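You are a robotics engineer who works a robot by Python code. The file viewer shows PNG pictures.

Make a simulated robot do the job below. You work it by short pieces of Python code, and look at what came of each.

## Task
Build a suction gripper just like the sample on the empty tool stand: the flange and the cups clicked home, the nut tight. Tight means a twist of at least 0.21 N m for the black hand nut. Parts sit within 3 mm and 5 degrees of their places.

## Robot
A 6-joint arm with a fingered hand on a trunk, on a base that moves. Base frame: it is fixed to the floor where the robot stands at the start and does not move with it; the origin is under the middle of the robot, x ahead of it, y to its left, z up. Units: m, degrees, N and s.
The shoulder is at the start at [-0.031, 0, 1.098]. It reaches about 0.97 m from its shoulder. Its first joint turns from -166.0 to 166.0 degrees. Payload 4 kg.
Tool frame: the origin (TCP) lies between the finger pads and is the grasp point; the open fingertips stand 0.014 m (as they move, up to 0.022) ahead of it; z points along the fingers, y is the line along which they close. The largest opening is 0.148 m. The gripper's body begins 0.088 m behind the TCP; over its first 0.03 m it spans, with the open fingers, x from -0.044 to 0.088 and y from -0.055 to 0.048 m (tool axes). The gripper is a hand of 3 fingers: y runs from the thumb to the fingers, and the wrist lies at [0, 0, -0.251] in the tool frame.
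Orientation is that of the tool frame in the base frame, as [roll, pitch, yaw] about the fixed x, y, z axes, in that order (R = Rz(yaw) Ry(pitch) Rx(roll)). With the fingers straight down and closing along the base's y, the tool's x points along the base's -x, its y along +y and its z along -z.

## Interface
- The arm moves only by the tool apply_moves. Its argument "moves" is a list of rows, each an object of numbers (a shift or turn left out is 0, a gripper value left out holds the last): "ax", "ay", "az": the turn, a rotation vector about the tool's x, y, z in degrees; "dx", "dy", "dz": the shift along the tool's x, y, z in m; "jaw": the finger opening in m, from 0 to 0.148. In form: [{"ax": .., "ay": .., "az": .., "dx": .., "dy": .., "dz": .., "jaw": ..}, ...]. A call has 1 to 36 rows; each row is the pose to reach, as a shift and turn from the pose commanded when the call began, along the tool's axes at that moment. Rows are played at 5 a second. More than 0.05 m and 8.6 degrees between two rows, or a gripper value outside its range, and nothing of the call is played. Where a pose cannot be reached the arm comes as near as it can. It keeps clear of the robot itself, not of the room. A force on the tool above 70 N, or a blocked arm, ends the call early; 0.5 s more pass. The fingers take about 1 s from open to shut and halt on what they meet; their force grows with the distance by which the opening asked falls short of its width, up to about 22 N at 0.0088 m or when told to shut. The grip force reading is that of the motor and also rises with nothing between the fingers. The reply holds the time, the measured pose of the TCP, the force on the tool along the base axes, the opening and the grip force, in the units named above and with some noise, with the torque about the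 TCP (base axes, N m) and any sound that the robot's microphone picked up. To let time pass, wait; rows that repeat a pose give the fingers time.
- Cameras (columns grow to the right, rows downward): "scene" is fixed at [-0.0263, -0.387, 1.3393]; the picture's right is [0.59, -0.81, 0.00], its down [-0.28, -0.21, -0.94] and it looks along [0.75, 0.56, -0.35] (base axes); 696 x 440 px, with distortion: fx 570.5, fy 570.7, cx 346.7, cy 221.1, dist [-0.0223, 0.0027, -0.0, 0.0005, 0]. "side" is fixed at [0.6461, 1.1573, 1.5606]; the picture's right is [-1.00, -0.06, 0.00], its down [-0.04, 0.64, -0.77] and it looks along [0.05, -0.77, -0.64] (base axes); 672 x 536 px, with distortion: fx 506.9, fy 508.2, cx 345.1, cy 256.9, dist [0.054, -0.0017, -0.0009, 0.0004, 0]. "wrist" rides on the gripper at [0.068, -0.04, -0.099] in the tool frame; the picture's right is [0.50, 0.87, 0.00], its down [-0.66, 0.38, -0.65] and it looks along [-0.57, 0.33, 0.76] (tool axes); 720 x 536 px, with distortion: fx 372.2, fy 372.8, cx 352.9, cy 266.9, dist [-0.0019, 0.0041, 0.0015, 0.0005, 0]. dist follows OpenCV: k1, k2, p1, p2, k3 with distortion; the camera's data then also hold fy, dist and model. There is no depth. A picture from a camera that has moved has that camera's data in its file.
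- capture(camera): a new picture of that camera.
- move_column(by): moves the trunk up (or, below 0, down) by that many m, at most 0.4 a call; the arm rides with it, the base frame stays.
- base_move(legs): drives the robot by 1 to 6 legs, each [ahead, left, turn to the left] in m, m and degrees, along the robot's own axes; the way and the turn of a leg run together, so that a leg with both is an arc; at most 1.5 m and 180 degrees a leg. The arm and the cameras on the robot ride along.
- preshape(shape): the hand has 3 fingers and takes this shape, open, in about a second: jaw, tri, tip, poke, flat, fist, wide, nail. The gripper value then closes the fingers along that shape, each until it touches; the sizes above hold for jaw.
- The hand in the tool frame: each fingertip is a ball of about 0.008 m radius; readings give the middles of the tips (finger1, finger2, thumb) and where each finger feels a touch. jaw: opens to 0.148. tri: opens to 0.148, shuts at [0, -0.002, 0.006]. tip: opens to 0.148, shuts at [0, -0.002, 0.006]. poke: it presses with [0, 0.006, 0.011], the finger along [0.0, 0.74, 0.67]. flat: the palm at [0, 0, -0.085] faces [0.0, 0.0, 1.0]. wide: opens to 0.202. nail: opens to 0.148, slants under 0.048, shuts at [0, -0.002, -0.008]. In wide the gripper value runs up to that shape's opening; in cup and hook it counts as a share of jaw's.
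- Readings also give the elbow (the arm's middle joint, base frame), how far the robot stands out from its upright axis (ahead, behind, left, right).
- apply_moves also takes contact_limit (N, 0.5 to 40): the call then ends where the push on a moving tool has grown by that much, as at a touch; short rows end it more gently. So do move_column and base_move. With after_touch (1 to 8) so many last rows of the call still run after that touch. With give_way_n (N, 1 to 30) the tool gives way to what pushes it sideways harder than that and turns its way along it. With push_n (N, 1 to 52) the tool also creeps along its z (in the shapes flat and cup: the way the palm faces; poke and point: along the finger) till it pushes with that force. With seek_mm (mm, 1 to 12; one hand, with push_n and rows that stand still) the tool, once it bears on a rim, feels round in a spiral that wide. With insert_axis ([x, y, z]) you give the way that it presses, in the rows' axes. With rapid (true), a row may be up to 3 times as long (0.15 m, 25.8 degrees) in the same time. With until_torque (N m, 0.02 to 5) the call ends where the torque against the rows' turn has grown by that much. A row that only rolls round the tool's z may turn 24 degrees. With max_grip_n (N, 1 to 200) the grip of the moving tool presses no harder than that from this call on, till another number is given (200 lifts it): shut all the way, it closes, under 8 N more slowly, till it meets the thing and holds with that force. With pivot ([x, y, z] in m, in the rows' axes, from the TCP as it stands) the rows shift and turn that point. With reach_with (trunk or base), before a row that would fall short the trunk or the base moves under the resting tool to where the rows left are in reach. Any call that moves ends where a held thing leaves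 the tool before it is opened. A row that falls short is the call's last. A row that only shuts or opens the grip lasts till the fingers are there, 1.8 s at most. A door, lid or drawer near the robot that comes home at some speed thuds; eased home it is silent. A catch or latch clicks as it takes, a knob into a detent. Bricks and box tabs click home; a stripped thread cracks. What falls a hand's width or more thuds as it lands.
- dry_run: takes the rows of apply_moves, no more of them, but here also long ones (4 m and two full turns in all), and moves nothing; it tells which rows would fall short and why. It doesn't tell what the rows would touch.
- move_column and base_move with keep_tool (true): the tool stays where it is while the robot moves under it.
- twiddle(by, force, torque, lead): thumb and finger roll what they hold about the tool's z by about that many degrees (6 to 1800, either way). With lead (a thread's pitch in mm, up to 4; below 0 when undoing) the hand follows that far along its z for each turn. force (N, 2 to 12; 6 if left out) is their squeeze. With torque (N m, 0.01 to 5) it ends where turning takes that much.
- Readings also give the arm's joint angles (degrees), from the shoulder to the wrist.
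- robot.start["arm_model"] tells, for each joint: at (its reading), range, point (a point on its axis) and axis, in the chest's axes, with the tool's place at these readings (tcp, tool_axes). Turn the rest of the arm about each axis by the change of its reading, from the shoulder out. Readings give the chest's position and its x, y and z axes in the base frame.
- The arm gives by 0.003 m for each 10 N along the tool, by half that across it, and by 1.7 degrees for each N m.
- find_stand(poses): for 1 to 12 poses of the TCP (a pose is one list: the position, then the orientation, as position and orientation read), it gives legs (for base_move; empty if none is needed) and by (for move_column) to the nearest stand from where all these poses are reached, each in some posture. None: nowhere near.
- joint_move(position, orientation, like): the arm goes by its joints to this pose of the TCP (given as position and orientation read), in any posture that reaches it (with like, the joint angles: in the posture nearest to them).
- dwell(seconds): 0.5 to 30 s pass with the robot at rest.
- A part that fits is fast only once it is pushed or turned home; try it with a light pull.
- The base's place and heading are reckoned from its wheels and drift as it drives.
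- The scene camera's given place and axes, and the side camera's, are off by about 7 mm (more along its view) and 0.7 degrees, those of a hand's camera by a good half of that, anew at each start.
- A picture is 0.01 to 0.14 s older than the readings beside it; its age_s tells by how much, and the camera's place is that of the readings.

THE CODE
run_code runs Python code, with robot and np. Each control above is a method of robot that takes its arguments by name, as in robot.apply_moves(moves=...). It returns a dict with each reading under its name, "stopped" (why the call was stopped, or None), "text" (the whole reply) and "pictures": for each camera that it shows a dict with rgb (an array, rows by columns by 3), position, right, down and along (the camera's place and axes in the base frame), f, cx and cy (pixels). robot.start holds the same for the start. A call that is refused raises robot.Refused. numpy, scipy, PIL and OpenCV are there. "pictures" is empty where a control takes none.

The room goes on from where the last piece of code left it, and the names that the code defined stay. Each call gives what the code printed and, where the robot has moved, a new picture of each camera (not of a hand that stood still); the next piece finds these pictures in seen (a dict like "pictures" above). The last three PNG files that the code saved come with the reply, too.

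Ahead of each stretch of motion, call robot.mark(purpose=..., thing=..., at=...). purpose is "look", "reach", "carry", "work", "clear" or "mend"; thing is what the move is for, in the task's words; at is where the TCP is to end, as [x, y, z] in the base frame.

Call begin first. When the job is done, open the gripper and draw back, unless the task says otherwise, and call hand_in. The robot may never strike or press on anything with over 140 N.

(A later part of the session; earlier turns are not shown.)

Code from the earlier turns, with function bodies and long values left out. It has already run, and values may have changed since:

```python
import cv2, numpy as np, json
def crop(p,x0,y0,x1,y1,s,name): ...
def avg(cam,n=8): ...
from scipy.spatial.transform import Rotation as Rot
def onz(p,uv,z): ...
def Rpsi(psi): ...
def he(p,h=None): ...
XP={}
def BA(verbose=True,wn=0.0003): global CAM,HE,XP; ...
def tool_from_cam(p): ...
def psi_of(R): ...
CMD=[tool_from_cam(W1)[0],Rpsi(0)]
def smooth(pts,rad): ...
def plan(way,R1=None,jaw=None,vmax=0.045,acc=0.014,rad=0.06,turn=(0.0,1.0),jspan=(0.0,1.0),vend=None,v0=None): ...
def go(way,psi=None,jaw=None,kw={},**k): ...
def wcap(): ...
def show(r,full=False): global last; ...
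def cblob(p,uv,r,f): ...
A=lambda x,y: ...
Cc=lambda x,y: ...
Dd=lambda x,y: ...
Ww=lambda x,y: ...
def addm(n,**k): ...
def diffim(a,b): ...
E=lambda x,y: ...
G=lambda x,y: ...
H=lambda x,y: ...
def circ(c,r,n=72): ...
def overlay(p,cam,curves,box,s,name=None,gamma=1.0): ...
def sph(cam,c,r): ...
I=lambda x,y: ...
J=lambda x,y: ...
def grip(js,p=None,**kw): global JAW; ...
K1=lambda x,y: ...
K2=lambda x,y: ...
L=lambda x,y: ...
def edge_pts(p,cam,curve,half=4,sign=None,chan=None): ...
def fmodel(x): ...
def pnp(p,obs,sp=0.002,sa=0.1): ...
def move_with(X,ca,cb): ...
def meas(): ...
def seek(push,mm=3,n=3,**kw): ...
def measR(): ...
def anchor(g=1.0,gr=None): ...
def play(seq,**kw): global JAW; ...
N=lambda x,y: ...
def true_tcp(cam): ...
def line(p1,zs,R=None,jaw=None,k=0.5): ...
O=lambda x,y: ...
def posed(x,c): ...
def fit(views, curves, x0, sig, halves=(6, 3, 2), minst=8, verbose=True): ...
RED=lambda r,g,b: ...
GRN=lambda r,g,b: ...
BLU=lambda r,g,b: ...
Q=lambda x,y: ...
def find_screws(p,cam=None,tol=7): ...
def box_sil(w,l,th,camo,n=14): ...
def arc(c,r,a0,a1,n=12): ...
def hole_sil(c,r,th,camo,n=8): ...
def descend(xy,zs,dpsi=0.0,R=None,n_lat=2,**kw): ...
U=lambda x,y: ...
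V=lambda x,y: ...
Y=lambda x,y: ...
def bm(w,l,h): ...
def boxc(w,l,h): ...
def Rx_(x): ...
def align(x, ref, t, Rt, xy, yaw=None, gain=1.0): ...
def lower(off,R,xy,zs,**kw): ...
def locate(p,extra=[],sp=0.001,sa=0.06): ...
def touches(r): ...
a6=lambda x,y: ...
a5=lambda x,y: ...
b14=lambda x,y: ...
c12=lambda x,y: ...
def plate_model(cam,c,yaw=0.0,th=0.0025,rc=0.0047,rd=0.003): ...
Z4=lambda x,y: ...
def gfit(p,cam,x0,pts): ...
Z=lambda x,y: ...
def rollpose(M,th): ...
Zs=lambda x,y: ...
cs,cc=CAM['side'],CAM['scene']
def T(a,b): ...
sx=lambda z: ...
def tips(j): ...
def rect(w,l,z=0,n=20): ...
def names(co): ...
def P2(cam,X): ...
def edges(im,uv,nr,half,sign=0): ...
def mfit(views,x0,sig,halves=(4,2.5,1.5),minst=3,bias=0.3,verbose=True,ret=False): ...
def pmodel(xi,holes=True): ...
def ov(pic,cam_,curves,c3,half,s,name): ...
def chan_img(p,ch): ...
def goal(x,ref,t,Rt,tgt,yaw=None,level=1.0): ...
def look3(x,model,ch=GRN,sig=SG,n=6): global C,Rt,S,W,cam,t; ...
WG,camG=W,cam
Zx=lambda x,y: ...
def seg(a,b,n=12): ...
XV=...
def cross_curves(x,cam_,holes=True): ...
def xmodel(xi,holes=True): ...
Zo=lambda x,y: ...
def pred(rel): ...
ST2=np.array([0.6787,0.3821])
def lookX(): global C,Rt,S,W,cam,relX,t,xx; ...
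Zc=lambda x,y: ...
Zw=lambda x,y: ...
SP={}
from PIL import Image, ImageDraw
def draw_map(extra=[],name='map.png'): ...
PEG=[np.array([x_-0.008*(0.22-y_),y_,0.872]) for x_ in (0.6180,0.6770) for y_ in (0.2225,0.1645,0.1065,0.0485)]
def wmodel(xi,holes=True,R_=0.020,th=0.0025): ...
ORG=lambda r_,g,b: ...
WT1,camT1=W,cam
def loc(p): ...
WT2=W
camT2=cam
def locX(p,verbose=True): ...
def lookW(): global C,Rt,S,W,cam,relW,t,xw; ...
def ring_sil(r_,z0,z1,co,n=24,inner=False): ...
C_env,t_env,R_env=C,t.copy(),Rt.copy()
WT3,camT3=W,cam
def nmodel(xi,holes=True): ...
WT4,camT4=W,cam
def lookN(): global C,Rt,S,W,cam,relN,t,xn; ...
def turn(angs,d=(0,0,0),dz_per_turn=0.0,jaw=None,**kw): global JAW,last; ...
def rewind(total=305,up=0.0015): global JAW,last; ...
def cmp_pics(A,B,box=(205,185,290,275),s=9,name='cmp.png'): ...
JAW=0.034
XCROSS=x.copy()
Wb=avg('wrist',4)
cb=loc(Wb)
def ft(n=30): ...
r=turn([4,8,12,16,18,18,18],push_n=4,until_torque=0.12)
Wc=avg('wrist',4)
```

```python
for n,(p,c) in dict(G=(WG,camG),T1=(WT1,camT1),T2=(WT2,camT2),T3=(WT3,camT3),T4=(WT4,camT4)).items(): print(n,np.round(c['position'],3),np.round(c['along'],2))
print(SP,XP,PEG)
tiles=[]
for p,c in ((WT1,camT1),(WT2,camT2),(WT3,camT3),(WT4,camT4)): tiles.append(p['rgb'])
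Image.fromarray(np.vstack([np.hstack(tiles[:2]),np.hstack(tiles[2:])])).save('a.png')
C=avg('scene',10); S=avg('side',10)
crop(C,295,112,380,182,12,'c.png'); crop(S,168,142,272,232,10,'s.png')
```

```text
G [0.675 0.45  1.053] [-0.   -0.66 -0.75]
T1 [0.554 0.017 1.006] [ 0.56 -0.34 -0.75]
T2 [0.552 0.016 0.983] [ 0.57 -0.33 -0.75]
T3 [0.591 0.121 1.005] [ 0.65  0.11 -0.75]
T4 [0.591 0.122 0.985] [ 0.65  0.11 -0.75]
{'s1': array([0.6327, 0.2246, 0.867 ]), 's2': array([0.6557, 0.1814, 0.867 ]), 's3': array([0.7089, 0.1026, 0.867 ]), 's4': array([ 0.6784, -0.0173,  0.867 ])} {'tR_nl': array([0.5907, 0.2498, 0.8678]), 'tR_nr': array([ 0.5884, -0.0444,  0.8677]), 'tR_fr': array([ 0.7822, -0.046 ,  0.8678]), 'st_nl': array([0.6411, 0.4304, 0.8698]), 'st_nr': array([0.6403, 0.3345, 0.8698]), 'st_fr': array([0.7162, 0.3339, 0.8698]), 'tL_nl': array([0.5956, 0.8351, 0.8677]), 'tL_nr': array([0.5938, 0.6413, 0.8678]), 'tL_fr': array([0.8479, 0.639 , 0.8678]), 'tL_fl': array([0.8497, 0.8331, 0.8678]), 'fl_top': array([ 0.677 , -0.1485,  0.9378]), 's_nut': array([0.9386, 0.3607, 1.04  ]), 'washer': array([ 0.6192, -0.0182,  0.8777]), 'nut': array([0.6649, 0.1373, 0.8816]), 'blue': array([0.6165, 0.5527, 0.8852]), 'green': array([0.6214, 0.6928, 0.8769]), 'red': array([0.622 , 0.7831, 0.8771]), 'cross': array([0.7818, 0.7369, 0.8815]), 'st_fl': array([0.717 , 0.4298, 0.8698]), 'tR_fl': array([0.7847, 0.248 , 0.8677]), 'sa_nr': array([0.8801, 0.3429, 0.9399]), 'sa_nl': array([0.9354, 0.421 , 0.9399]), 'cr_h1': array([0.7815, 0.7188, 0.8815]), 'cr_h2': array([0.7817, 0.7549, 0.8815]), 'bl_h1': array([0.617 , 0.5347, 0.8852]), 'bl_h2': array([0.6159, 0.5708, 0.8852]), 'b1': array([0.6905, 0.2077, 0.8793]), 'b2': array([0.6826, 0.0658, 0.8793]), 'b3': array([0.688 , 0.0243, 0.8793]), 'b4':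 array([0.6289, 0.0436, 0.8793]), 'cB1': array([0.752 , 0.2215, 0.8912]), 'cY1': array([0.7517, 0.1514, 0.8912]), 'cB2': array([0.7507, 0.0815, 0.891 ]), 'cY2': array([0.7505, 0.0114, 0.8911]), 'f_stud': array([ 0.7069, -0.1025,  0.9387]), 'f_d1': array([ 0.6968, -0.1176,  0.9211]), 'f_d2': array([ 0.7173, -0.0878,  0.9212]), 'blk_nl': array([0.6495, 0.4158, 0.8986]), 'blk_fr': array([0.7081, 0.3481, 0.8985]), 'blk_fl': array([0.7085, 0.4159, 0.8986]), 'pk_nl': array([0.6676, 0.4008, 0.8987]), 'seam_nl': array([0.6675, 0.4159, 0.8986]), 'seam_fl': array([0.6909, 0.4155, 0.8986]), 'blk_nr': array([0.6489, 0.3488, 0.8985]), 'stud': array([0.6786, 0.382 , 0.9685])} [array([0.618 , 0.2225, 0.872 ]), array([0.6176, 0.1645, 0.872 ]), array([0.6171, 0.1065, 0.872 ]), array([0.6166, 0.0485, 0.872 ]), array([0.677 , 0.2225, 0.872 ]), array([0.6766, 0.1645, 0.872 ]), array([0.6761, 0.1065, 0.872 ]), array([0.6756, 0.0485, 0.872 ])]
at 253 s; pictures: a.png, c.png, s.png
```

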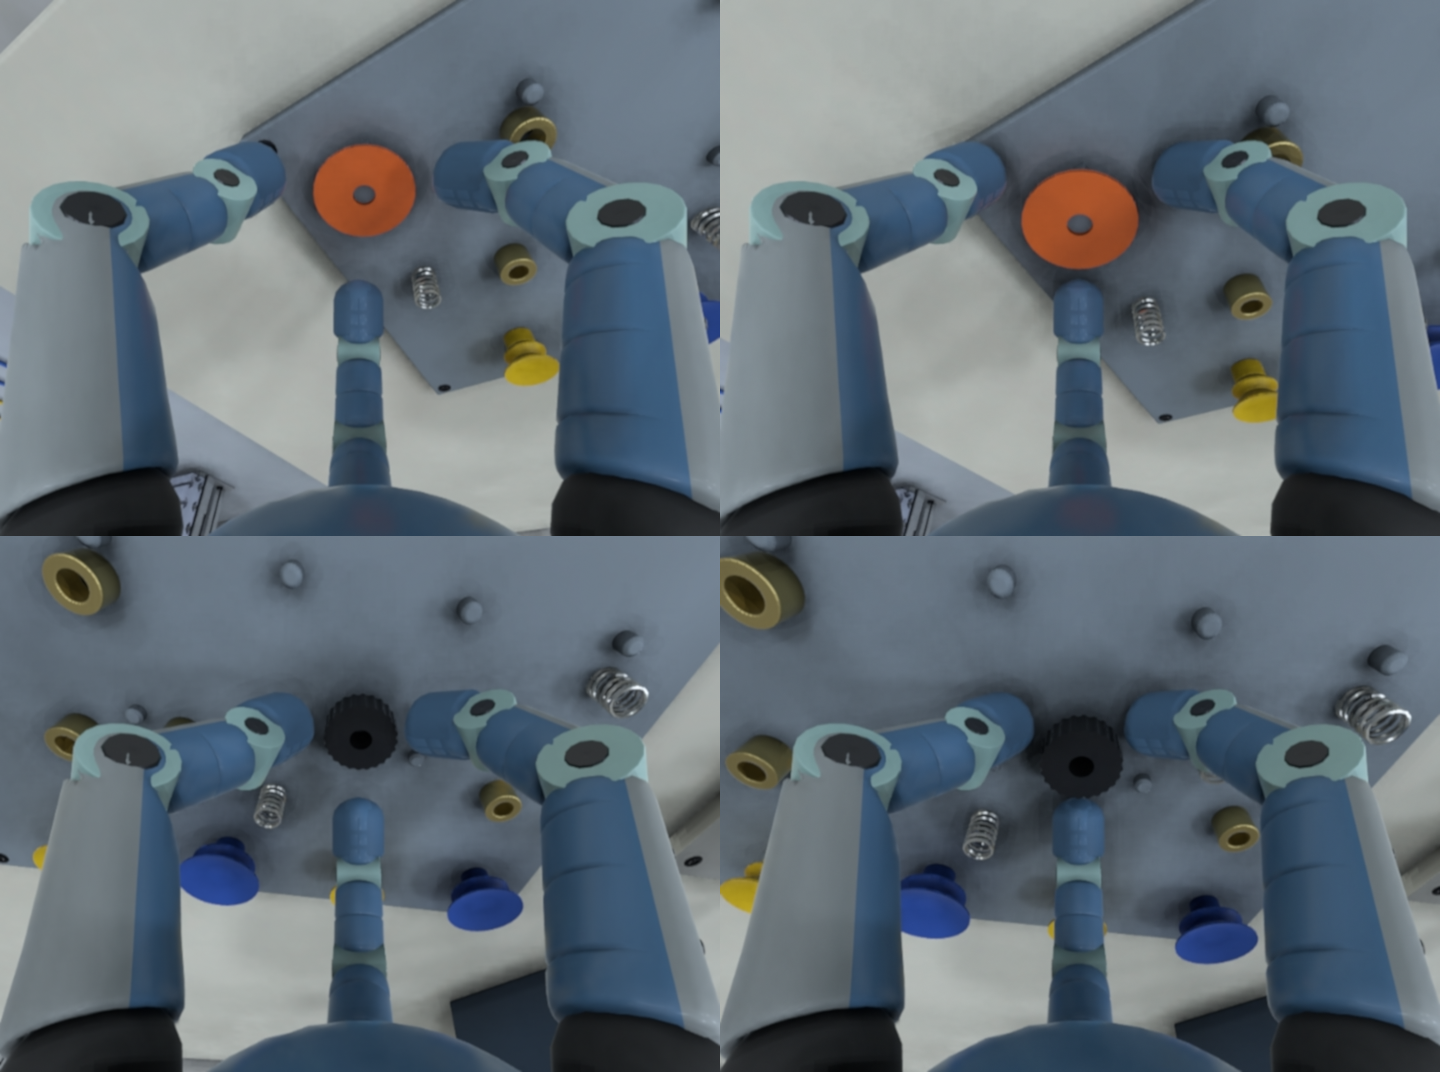

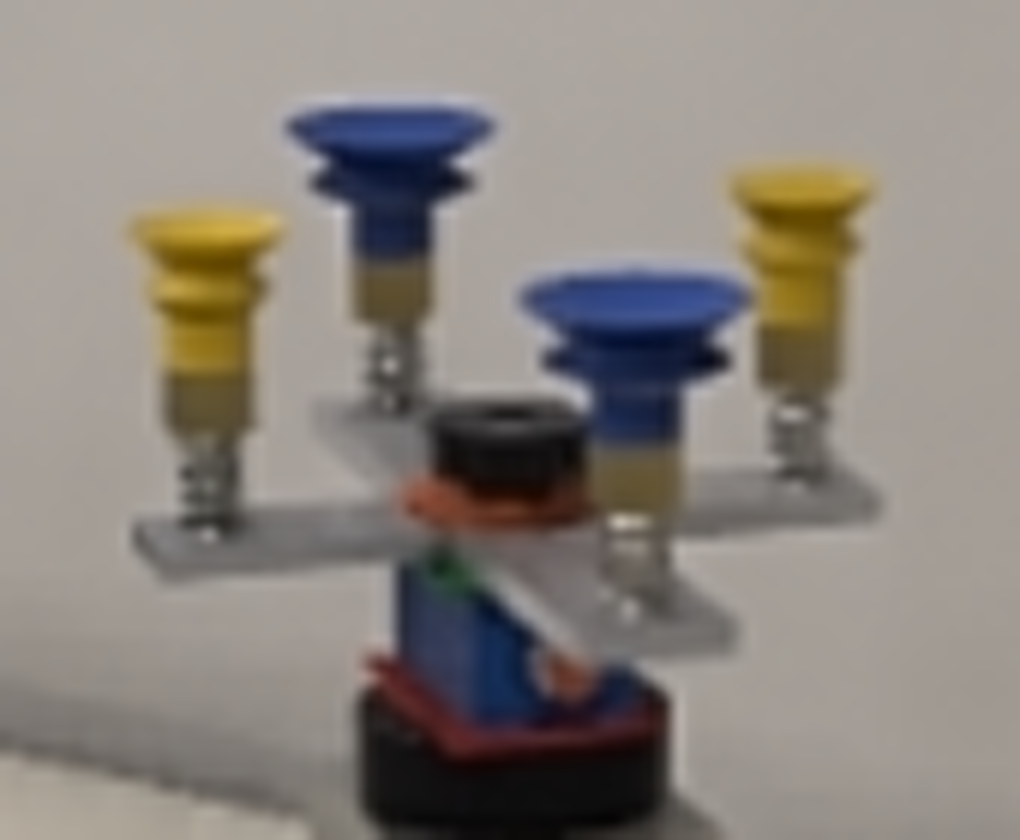

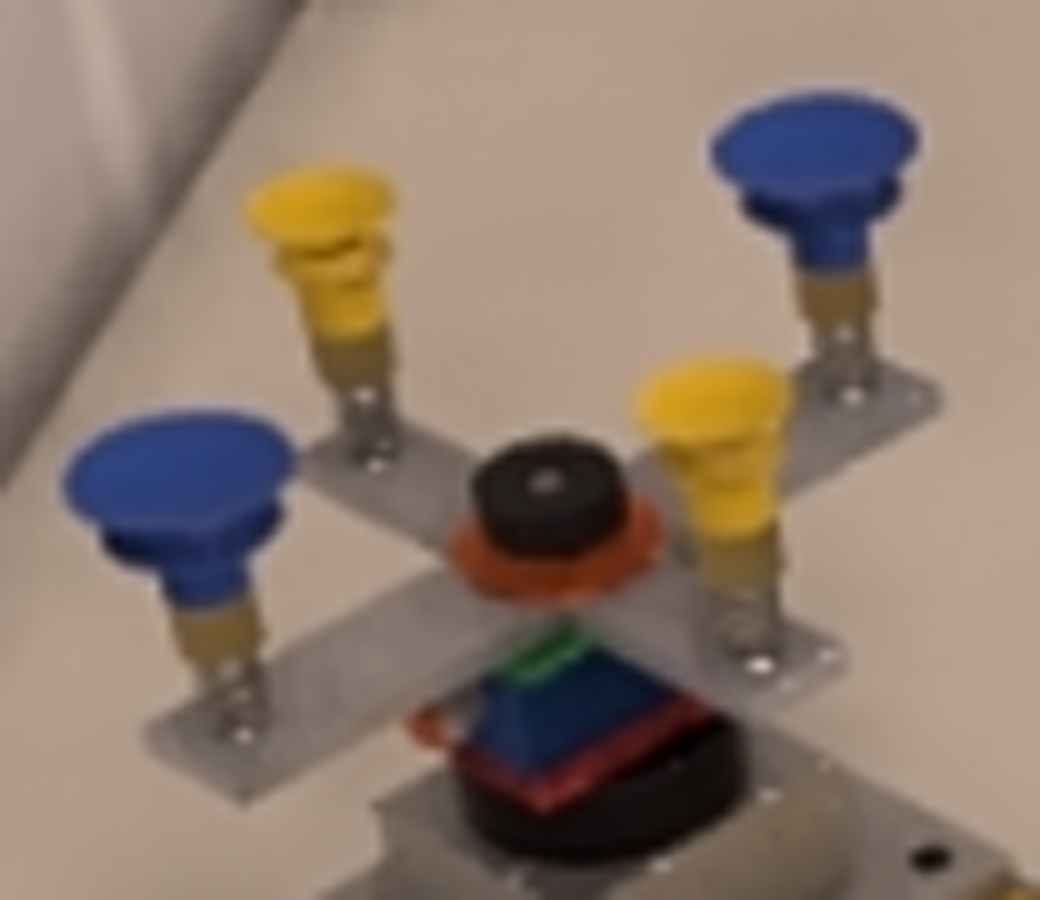

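```python
cb=loc(Wb); cW=loc(Wc); print(true_tcp(cb)[0],true_tcp(cW)[0])
def xm(): return xmodel(XCROSS,False)
x=mfit([(Wb,cb,None,xm()),(Wc,cW,None,xm()),(C,cc,None,xm()),(S,cs,None,xm())],XCROSS,[.0015,.0015,.001,.03,.01,.01],halves=(4,2,1.5))
x2=mfit([(C,cc,None,xm()),(S,cs,None,xm())],XCROSS,[.0015,.0015,.001,.03,.01,.01],halves=(3,2,1.5))
def cyl(r_,z0,z1,co,n=12,top=True,bot=True,sides=True,m=0.0015):
    """silhouette of a cylinder around the z axis, z0 bottom, z1 top; co camera in its frame"""
    a0=np.arctan2(co[1],co[0]); d=np.hypot(co[0],co[1]); h=np.arccos(min(r_/d,0.999)); out=[]
    if sides:
        for s_ in (1,-1):
            a=a0+s_*h; zs=np.linspace(z0+m,z1-m,n)[::s_]
            out.append(np.c_[np.full(n,r_*np.cos(a)),np.full(n,r_*np.sin(a)),zs])
    a=np.linspace(-1.2,1.2,n)
    if bot: out.append(np.c_[r_*np.cos(a0+a),r_*np.sin(a0+a),np.full(n,z0)])
    if top: out.append(np.c_[r_*np.cos(a0+np.pi+a),r_*np.sin(a0+np.pi+a),np.full(n,z1)])
    return out
PL={'+y':(0,.075),'-y':(0,-.075),'+x':(.055,0),'-x':(-.055,0)}
def posts(x,cam_,r_=0.0035,h=0.0375):
    out=[]
    for k,q in PL.items():
        b=posed(x,np.array([[*q,0]]))[0]
        out+=[c+b for c in cyl(r_,0,h-0.001,np.array(cam_['position'])-b)]+[circ(b+[0,0,h],r_-0.001,16)]
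    return out
overlay(Wb,cb,xm()(x,cb)+posts(x,cb),(150,0,670,400),2.5,'a.png')
overlay(Wc,cW,xm()(x,cW)+posts(x,cW),(150,0,670,420),2.5,'b.png')
```

```text
['tR_nl', 'sa_nl']
pnp mm [ 1.6227 -0.1662  0.3328] deg [-0.0206  0.0051  0.053 ] res [-0.   0.2  0.1 -0.1]
['tR_fl']
pnp mm [ 0.4404 -0.4144  0.862 ] deg [-0.0135 -0.0109  0.0018] res [0.  0.1]
[0.6799 0.3817 0.9696] [0.6791 0.382  0.9697]
mfit [0.6794 0.3818 0.9531] [-1.7  -0.04  0.23] [] n [81, 51, 104, 83] bias [0.15 0.2  0.15 0.13] med 0.18
mfit [0.679  0.3822 0.9534] [-1.9   0.08 -0.03] [] n [102, 86] bias [0.11 0.14] med 0.12
at 253 s; pictures: a.png, b.png
```

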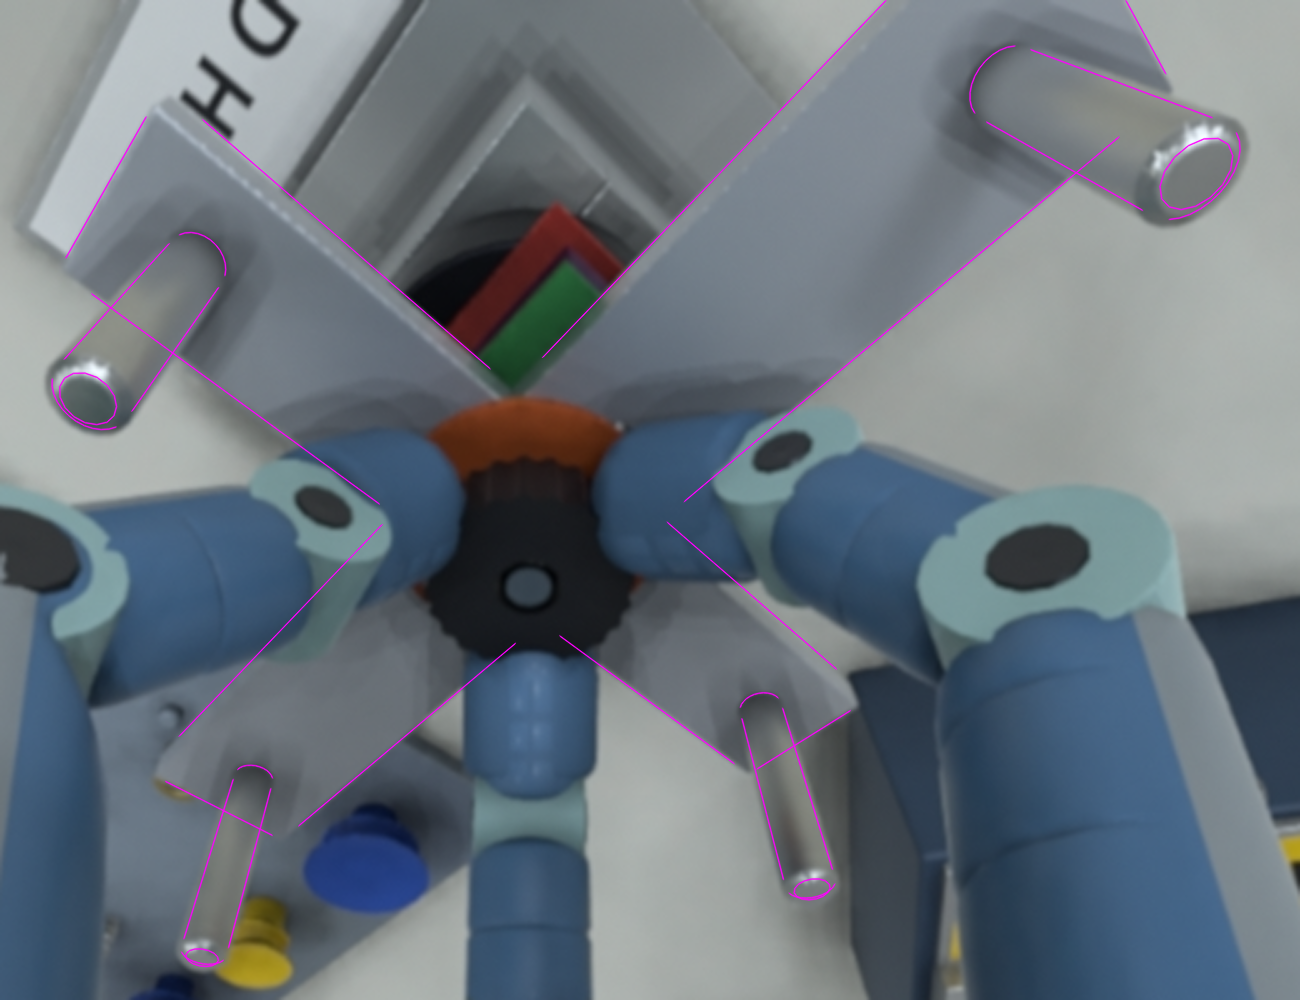

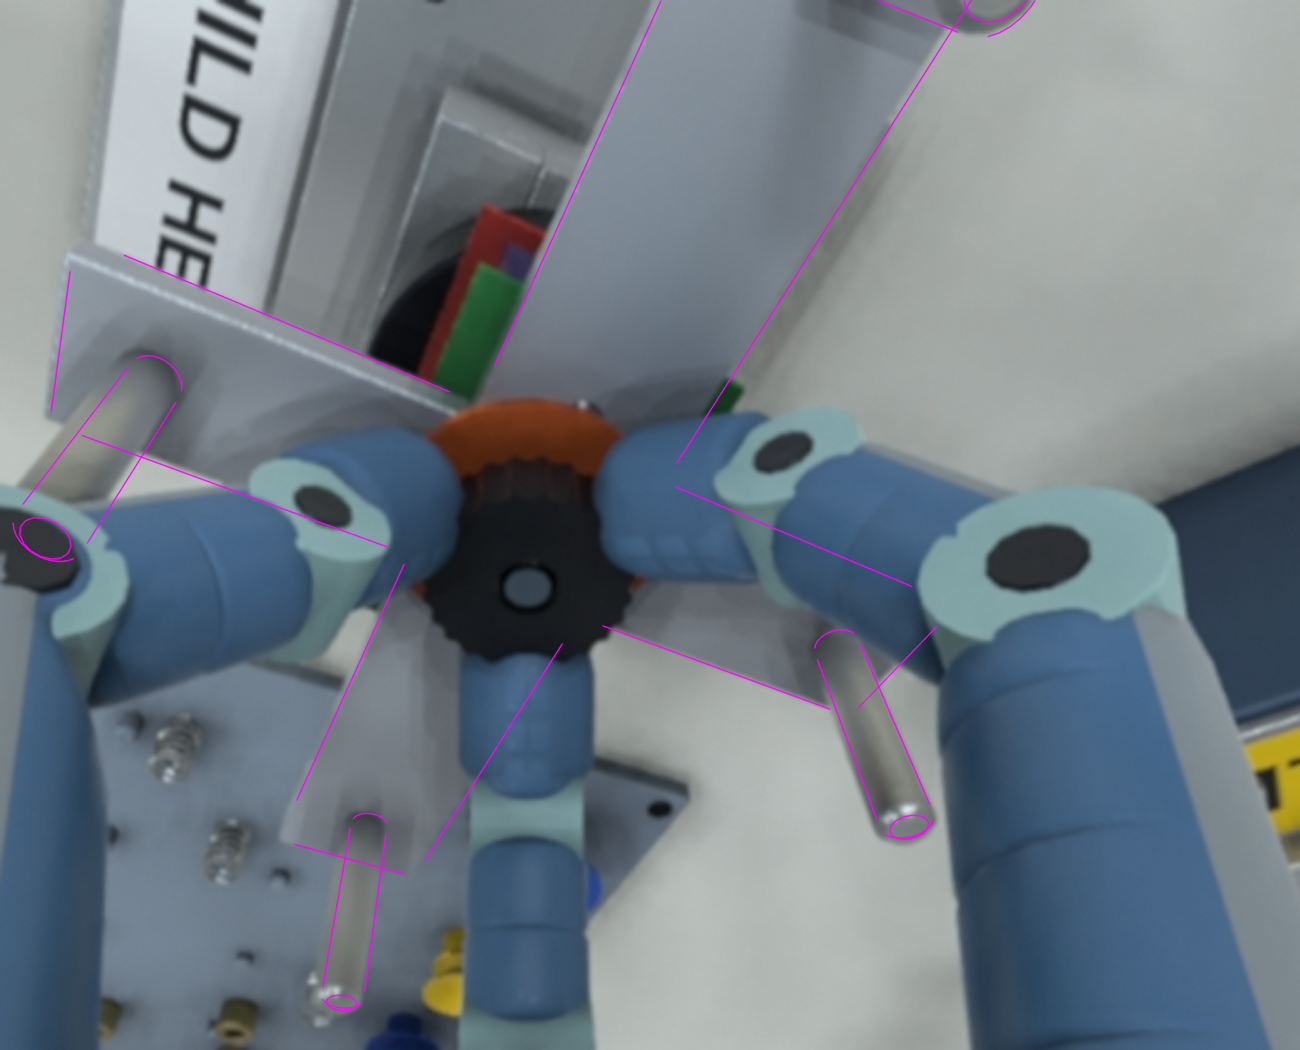

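```python
XCROSS=np.array([0.6791,0.3821,0.9533,np.radians(-1.82),0.0005,0.001])
PO={k:posed(XCROSS,np.array([[*q,0]]))[0] for k,q in PL.items()}; print(PO)
SP['s1'][:2]=[0.6322,0.2244]
def cylpts(c,r_,z0,z1,dz=0.004,n=12):
    a=np.linspace(0,2*np.pi,n,endpoint=False); zs=np.r_[np.arange(z0,z1,dz),z1]
    return np.array([[c[0]+r_*np.cos(t_),c[1]+r_*np.sin(t_),z] for z in zs for t_ in a])
OBS={}
for k in PO: OBS['post'+k]=cylpts(PO[k],.004,.953,.991)
OBS['cross']=np.vstack([posed(XCROSS,seg([*a,z],[*b,z],max(3,int(np.linalg.norm(b-a)/0.004)))) for a,b in zip(XV,np.roll(XV,-1,0)) for z in (0,-.006)])
OBS['nut']=np.vstack([cylpts(ST2,.014,.955,.969,n=24),cylpts(ST2,.02,.953,.9555,n=24)])
for k in SP: OBS[k]=cylpts(SP[k],.0058,.867,.8848)
for k in('b1','b2','b3','b4'): OBS[k]=cylpts(XP[k],.008,.867,.8795)
for k in('cB1','cB2','cY1','cY2'): OBS[k]=np.vstack([cylpts(XP[k],.02 if 'B' in k else .014,.889,.891,n=32),cylpts(XP[k],.016 if 'B' in k else .011,.88,.882,n=24),cylpts(XP[k],.008,.867,.879)])
OBS['pegs']=np.vstack([cylpts(p_,.003,.867,.872) for p_ in PEG])
OBS['pedestal']=cylpts([0.619,-0.018],.012,.867,.877)
def hand_spheres(jaw):
    r_=jaw/2+0.008; d=0.0315-r_
    # (radial, height above TCP, radius) along a finger
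    ch=np.array([[r_+.003,-.0055,.0095],[r_+.008,-.001,.010],[.043-d*.95,.008,.0105],[.046-d*.85,.02,.0105],[.052-d*.7,.04,.012],[.048-d*.4,.06,.012],[.04-d*.1,.085,.013]])
    u=np.linspace(0,len(ch)-1,25); ch=np.c_[[np.interp(u,range(len(ch)),ch[:,i]) for i in range(3)]].T
    out=[]
    for a in(30,150,270): out.append(np.c_[ch[:,0]*np.cos(np.radians(a)),ch[:,0]*np.sin(np.radians(a)),-ch[:,1],ch[:,2]])
    out.append([[0,0,-.135,.055],[.068,-.04,-.112,.028],[.078,-.046,-.125,.028]])
    return np.vstack(out)
def clear(seq,skip=(),held=None,n=4,top=3):
    """smallest gaps (mm) between the hand (and a held cylinder (r, z below TCP)) and the things"""
    res={}; j=JAW; pp,RR=CMD
    for i,(p,R,jw) in enumerate(seq):
        j=j if jw is None else jw; H=hand_spheres(max(j,0.005))
        if held: H=np.vstack([H,[[0,0,z-held[0]*0.5,held[0]] for z in np.linspace(0.005,held[1],4)]])
        rv=Rot.from_matrix(RR.T@R).as_rotvec()
        for u in np.linspace(0,1,n+1)[1:]:
            Q=(RR@Rot.from_rotvec(rv*u).as_matrix()@H[:,:3].T).T+pp+(p-pp)*u
            for k,O in OBS.items():
                if k in skip: continue
                d=(np.linalg.norm(Q[:,None]-O[None],axis=2)-H[:,3:4]).min()
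                if k not in res or d<res[k][0]: res[k]=(d,i)
        pp,RR=p,R
    print('gaps',[(k,round(v[0]*1000,1),v[1]) for k,v in sorted(res.items(),key=lambda kv:kv[1][0])[:top]],'rows',len(seq))
tt,RR_=true_tcp(cW); CMD[0]=tt.copy(); CMD[1]=RR_.copy(); print(tt,psi_of(RR_))
JAW=0.034
seq=plan([[0.679,0.382,1.03],[*SP['s1'][:2],1.025],[*SP['s1'][:2],0.906]],Rpsi(-23),0.016,rad=0.05,turn=(0.12,0.8),jspan=(0.3,0.8))
clear(seq,skip=('nut','cross'),top=5); clear(seq[4:],skip=('nut',),top=5)
for p,R,j in seq: print(p.round(3),round(psi_of(R)),round(j,3))
```

```text
{'+y': array([0.6815, 0.4571, 0.9533]), '-y': array([0.6767, 0.3071, 0.9533]), '+x': array([0.7341, 0.3804, 0.9532]), '-x': array([0.6241, 0.3838, 0.9534])}
[0.6791 0.382  0.9697] -97.37854958811376
gaps [('post-x', np.float64(0.9), 0), ('s1', np.float64(11.1), 14), ('post-y', np.float64(22.2), 5), ('pegs', np.float64(22.3), 14), ('s2', np.float64(28.3), 14)] rows 15
gaps [('post-x', np.float64(6.3), 0), ('post-y', np.float64(9.0), 0), ('s1', np.float64(11.1), 10), ('cross', np.float64(16.3), 0), ('pegs', np.float64(22.3), 10)] rows 11
[0.679 0.382 0.98 ] -97 0.034
[0.679 0.381 1.003] -97 0.034
[0.673 0.363 1.024] -91 0.034
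[0.667 0.342 1.028] -84 0.034
[0.662 0.324 1.028] -76 0.033
[0.657 0.307 1.028] -69 0.031
[0.652 0.29  1.027] -61 0.029
[0.647 0.274 1.027] -54 0.027
[0.642 0.258 1.025] -47 0.024
[0.637 0.242 1.017] -39 0.022
[0.634 0.229 1.001] -32 0.019
[0.632 0.224 0.975] -24 0.016
[0.632 0.224 0.939] -23 0.016
[0.632 0.224 0.916] -23 0.016
[0.632 0.224 0.906] -23 0.016
at 253 s; pictures: none, as the robot has not moved
```

```python
robot.mark(purpose='clear',thing='black hand nut',at=[0.679,0.382,0.975])
r=grip([0.033],max_grip_n=200)
robot.mark(purpose='reach',thing='spring',at=[*SP['s1'][:2],0.906])
seq=plan([[0.679,0.382,1.03],[*SP['s1'][:2],1.025],[*SP['s1'][:2],0.906]],Rpsi(-23),0.016,rad=0.05,turn=(0.12,0.8),jspan=(0.3,0.8),v0=0.001,acc=0.012)
if r['finger_force']<2: r=play(seq)
W=avg('wrist',4); cam=loc(W); t,Rt=true_tcp(cam); print(t,psi_of(Rt))
```

```text
clock=254.8 position=[0.678, 0.3834, 0.9713] orientation=[-179.9, 0.3, 83.2] force=[-0.1, 0.5, 0.2] moment=[0.0, -0.04, -0.01] gripper_width=0.0321 finger_force=0.2 fingertips=[[0.0196, 0.0097, 0.0052], [-0.018, 0.0098, 0.0047], [0.0006, -0.0199, 0.0035]] 
   > mean force: [0.03, -0.46, 0.54]
   > touch: [[0.0119, 0.007, 0.0053], [-0.0121, 0.0066, 0.005], [0.0009, -0.013, 0.0048]]
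   cam-tcp [0.6788 0.3815 0.9699] psi -96.86 zaxis [-0.0044 -0.006  -1.    ] cmd [0.6791 0.382  0.9697] -97.38
clock=258.3 position=[0.6309, 0.2248, 0.9024] orientation=[179.9, 0.1, 156.4] force=[0.8, -0.3, 0.0] moment=[0.0, 0.02, 0.0] gripper_width=0.0155 finger_force=0.1 fingertips=[[0.0133, 0.0078, 0.0063], [-0.0131, 0.0081, 0.0056], [0.0004, -0.0161, 0.0059]] 
   cam-tcp [0.6302 0.2254 0.9014] psi -23.46 zaxis [ 0.0019  0.     -1.    ] cmd [0.6322 0.2244 0.906 ] -23.0
['st_nr', 'tR_nl']
pnp mm [0.2944 0.1454 0.5154] deg [ 0.0085 -0.006  -0.0591] res [-0.3  0.7  0.2 -0.3]
[0.6305 0.2255 0.9019] -23.517878568706173
at 258 s; pictures: scene, wrist, side
```

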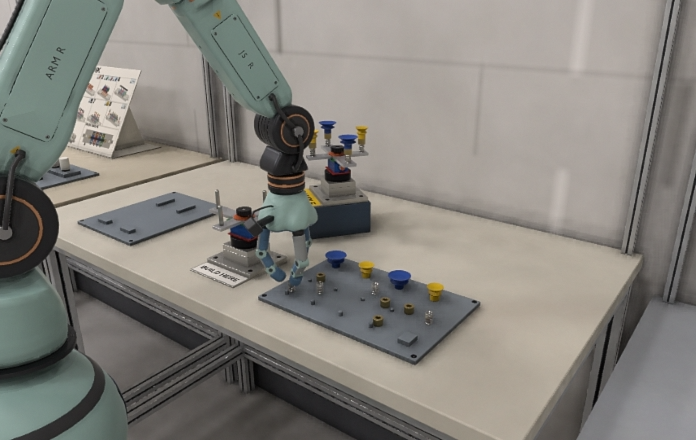

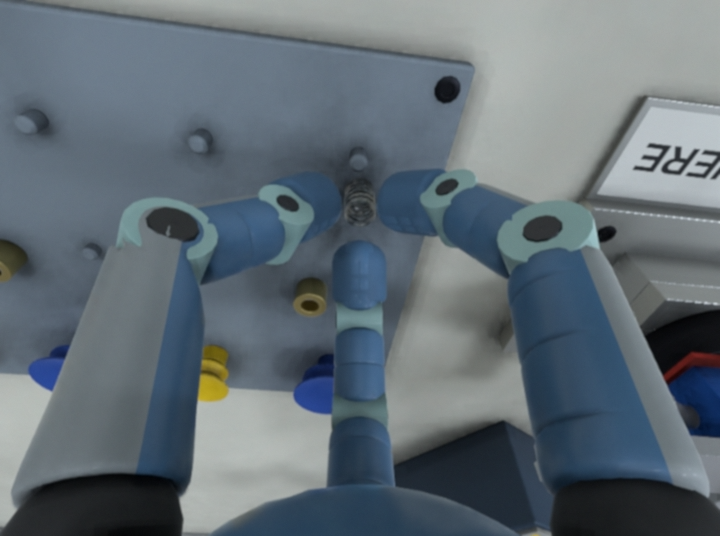

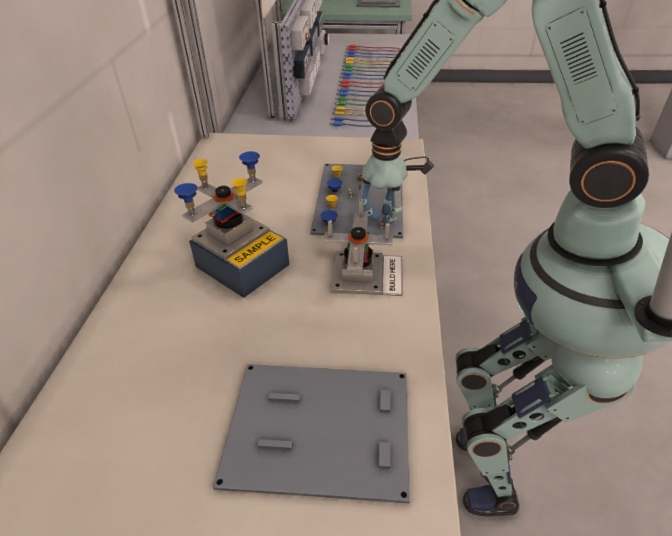

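```python
W=avg('wrist',8); C=avg('scene',10); S=avg('side',8); cam=loc(W); t,Rt=true_tcp(cam); print(t,psi_of(Rt))
def spr(c,cam_,r_=0.0058,z0=0.867,z1=0.8848):
    b=np.array([c[0],c[1],0]); co=np.array(cam_['position'])-b
    return [q+b for q in cyl(r_,z0,z1,co,m=0)]+[circ([c[0],c[1],z1],r_,24)]
u,v=P2(cam,[[*SP['s1'][:2],0.876]])[0]; box=(int(u-40),int(v-50),int(u+40),int(v+40))
a=overlay(W,cam,[],box,10,None,gamma=0.7); b=overlay(W,cam,spr(SP['s1'],cam)+spr(PEG[0],cam,.003,.867,.872),box,10,None,gamma=0.7)
Image.fromarray(np.hstack([a,b])).save('a.png')
ov(C,cc,spr(SP['s1'],cc)+spr(SP['s2'],cc),np.array([0.64,0.21,0.88]),35,14,'c.png')
u,v=P2(cc,[[0.679,0.382,0.93]])[0]
Image.fromarray(np.hstack([overlay(q,cc,[],(int(u-40),int(v-40),int(u+20),int(v+40)),10) for q in (C_env,C)])).save('b.png')
```

```text
['st_nr', 'tR_nl']
pnp mm [0.2949 0.1425 0.5197] deg [ 0.0085 -0.006  -0.0588] res [-0.3  0.7  0.2 -0.3]
[0.6305 0.2254 0.9019] -23.517539896106772
at 258 s; pictures: a.png, c.png, b.png
```

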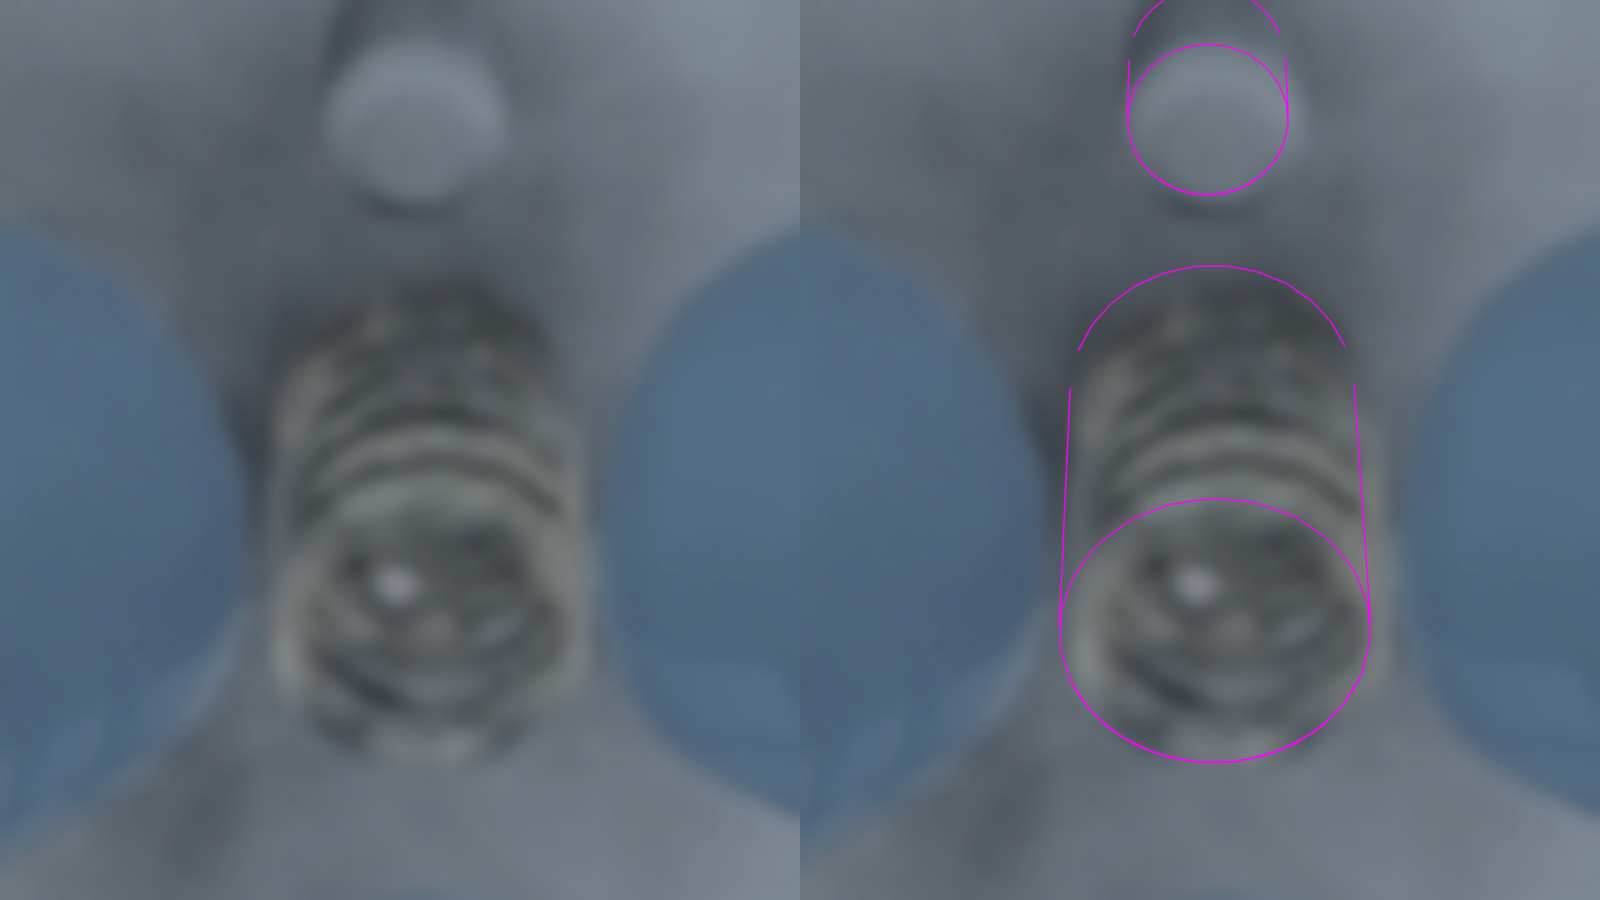

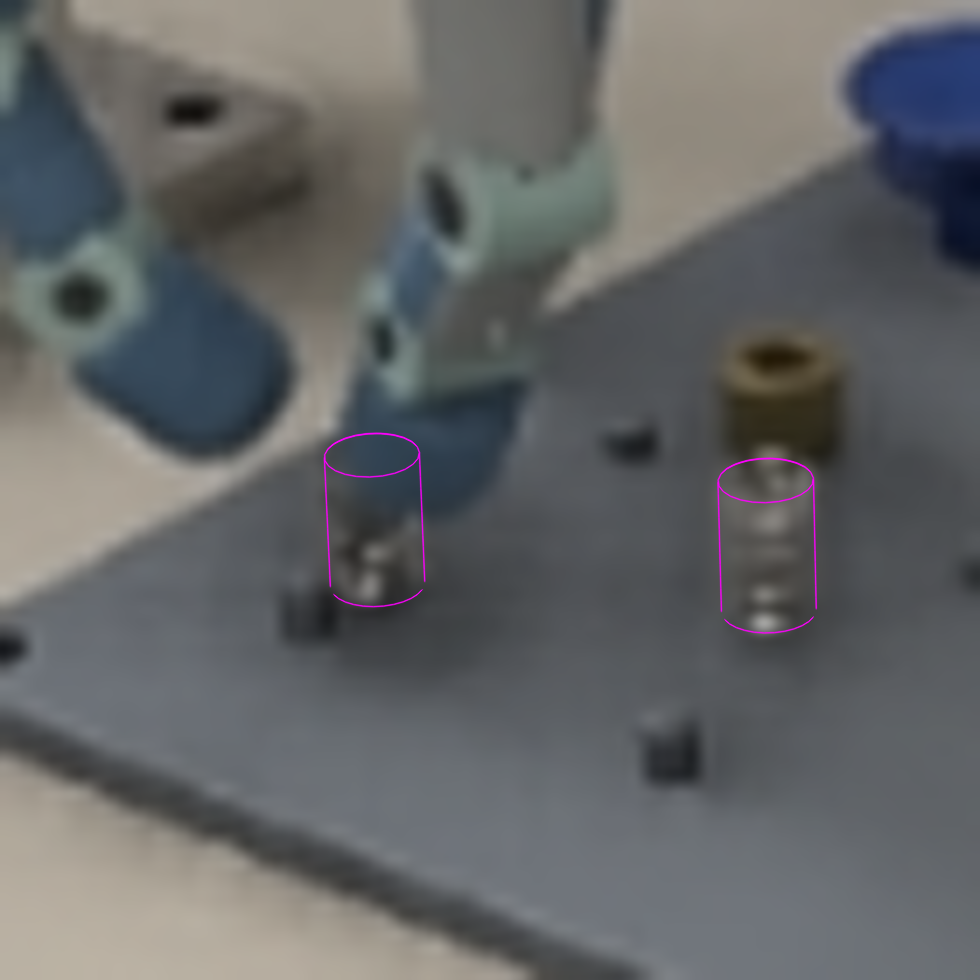

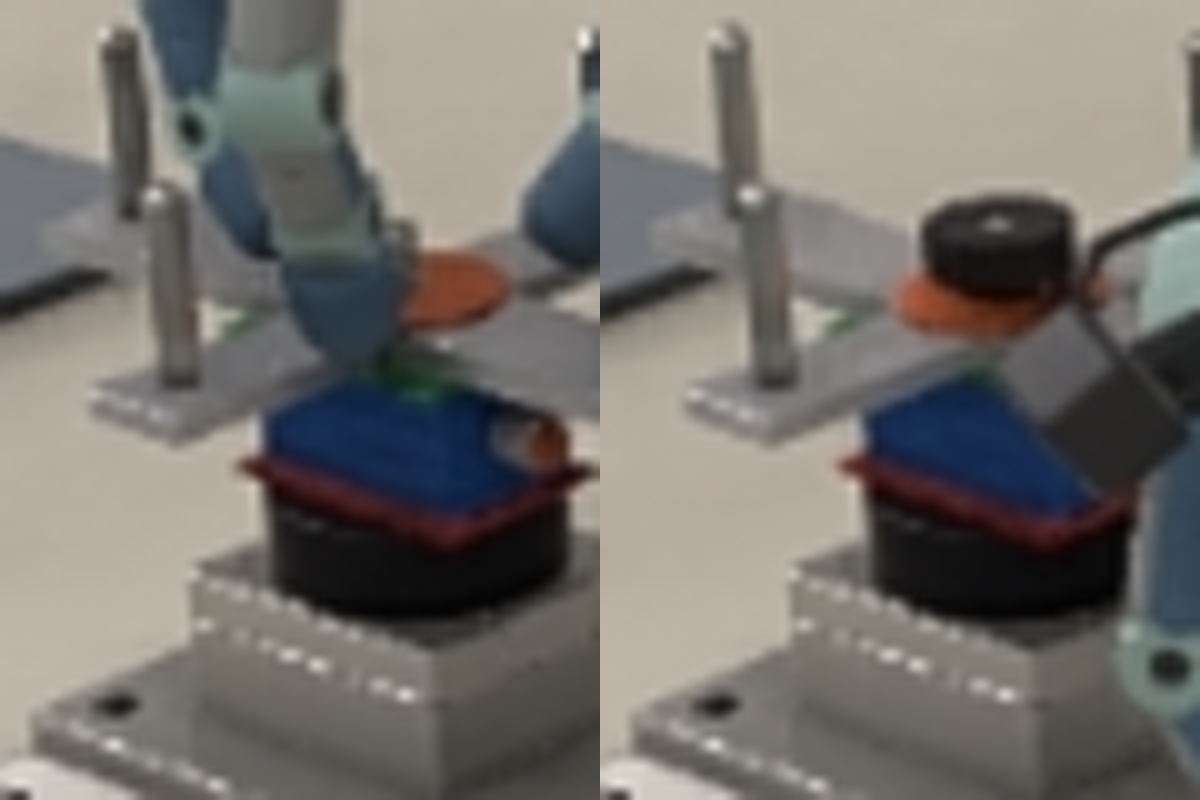

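```python
def off_px(cam_,c3,du,dv):
    u,v=P2(cam_,[c3])[0]; return onz(cam_,(u+du,v+dv),c3[2])
try: q=off_px(cam,np.r_[SP['s1'][:2],0.876],1.3,0.6)
except Exception as e: print(e); q=np.array([0.6324,0.2249,0.876])
print(q); SP['s1'][:2]=q[:2]
CMD[0]=t.copy(); CMD[1]=Rt.copy()
robot.mark(purpose='reach',thing='spring',at=[*q[:2],0.885])
r=descend(q[:2],[0.897,0.890,0.8865,0.8852],R=Rpsi(-23))
def lookS(c,z0=0.867,name='a.png',n=6,locf=None,r_=0.006,h=0.0178):
    global W,cam,t,Rt
    W=avg('wrist',n); cam=(locf or loc)(W); t,Rt=true_tcp(cam); print('tcp',t,round(psi_of(Rt),1),'z axis',Rt[:,2].round(4),'part-tcp mm',((np.array(c[:2])-t[:2])*1000).round(2))
    u,v=P2(cam,[[*c[:2],z0+h/2]])[0]; box=(int(u-40),int(v-45),int(u+40),int(v+45))
    a=overlay(W,cam,[],box,9,None,gamma=0.7); b=overlay(W,cam,spr(c,cam,r_,z0,z0+h),box,9,None,gamma=0.7)
    Image.fromarray(np.hstack([a,b])).save(name)
lookS(SP['s1'])
```

```text
[0.6324 0.2249 0.876 ]
clock=259.4 position=[0.6348, 0.2241, 0.8865] orientation=[179.9, 0.1, 157.0] force=[0.3, 0.5, -0.2] moment=[-0.01, 0.0, -0.01] gripper_width=0.015 finger_force=0.0 fingertips=[[0.0133, 0.0078, 0.0063], [-0.0138, 0.0079, 0.006], [0.0004, -0.0161, 0.0059]] 
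   cam-tcp [0.6337 0.2234 0.8863] psi -23.02 zaxis [ 0.0024 -0.0002 -1.    ] cmd [0.6324 0.2249 0.8852] -23.0
['st_nr', 'tR_nl']
pnp mm [-0.2642  1.2261  0.3127] deg [0.0067 0.001  0.0144] res [ 0.1 -0.1 -0.   0.1]
tcp [0.6334 0.2247 0.8866] -23.0 z axis [ 0.0023 -0.     -1.    ] part-tcp mm [-0.99  0.23]
at 259 s; pictures: scene, wrist, side, a.png
```

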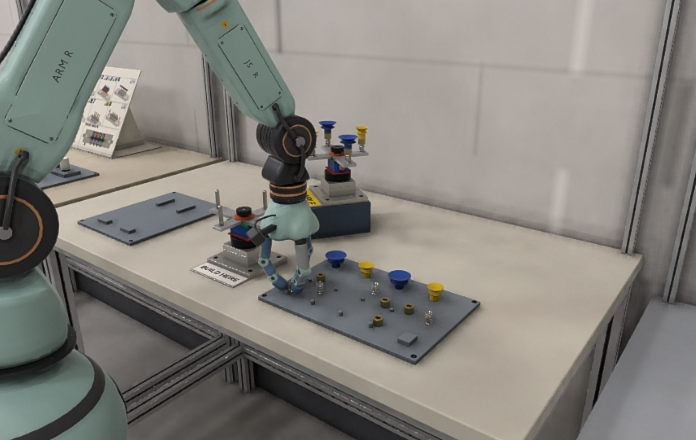

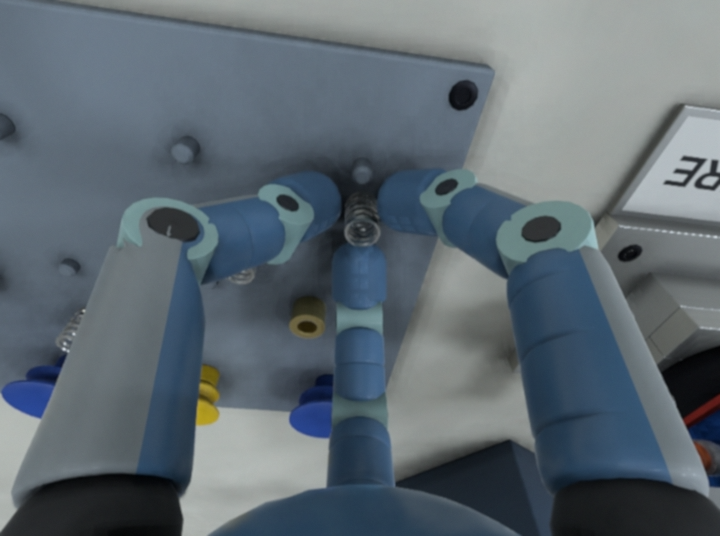

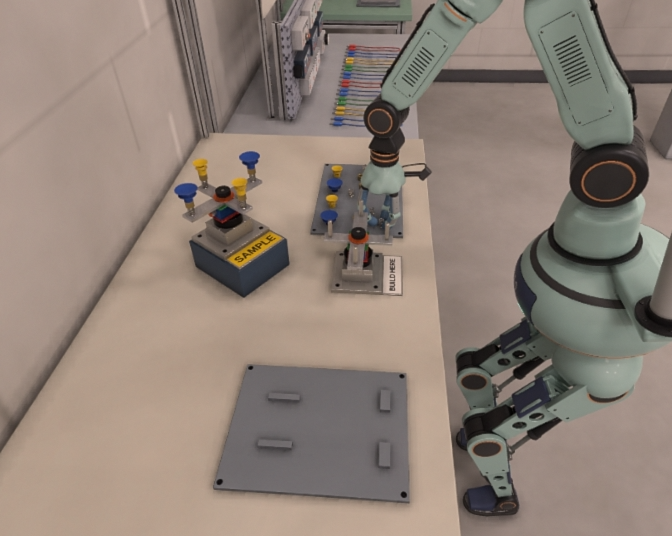

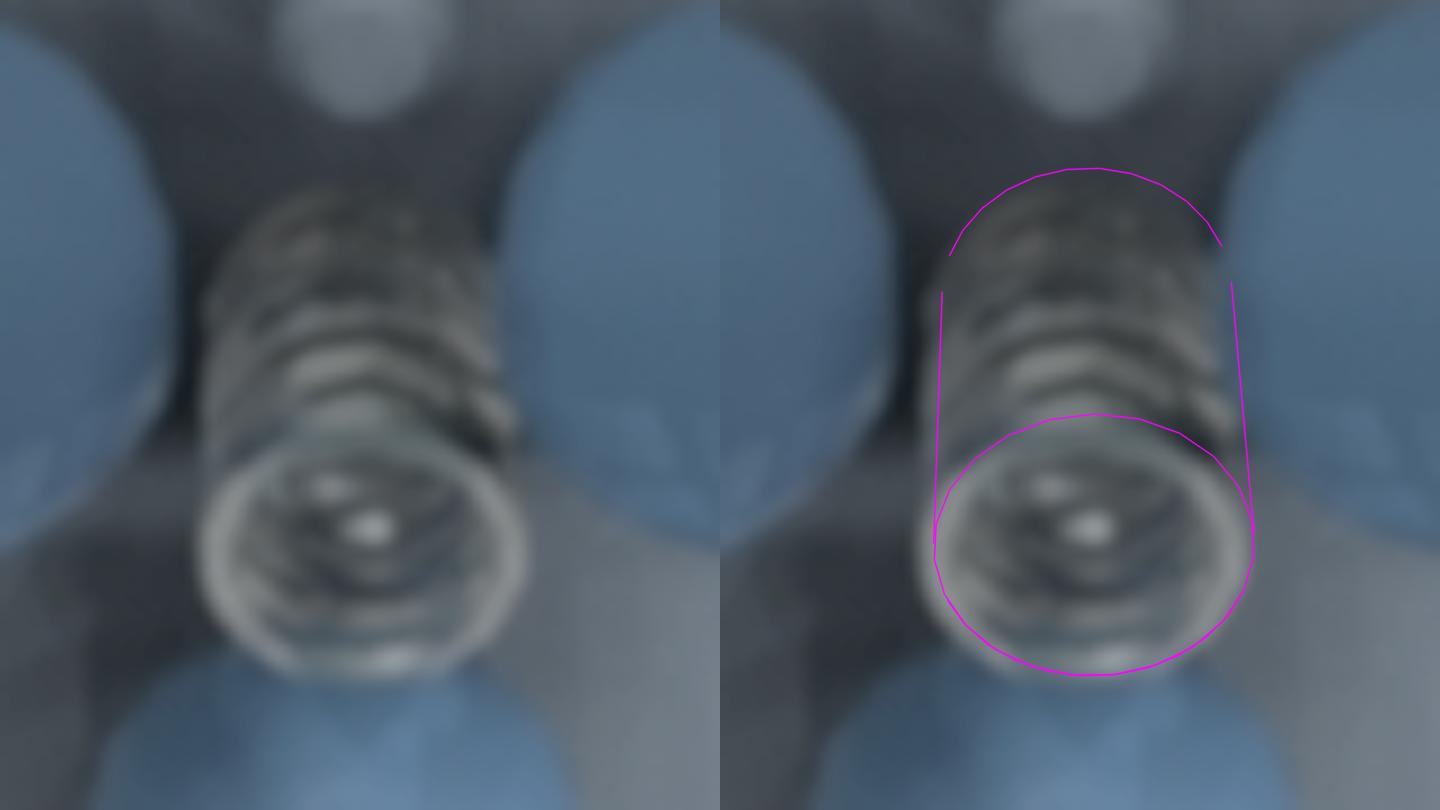

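```python
SP['s1'][:2]=[0.6327,0.2246]
CMD[0]=t.copy(); CMD[1]=Rt.copy()
r=grip([0.0],p=[0.6327,0.2246,0.8855],max_grip_n=4)
lookS(SP['s1'])
```

```text
clock=260.1 position=[0.6337, 0.2229, 0.8868] orientation=[179.9, 0.2, 157.0] force=[0.0, -0.3, 0.7] moment=[0.02, 0.02, -0.02] gripper_width=0.0071 finger_force=3.3 fingertips=[[0.0109, 0.0056, 0.0059], [-0.0108, 0.0054, 0.0076], [0.0006, -0.0124, 0.0059]] 
   > touch: [[0.0056, 0.0025, 0.007], [-0.0054, 0.0013, 0.007], [0.0001, -0.0071, 0.0068]]
   cam-tcp [0.631  0.2234 0.8854] psi -22.96 zaxis [ 0.0033  0.0009 -1.    ] cmd [0.6327 0.2246 0.8855] -23.01
['st_nr']
pnp mm [1.32   0.1569 1.0343] deg [ 0.0067 -0.0097 -0.0054] res [0.  0.1]
tcp [0.6324 0.2236 0.8864] -23.0 z axis [ 0.0035  0.001  -1.    ] part-tcp mm [0.32 1.  ]
at 260 s; pictures: scene, wrist, side, a.png
```

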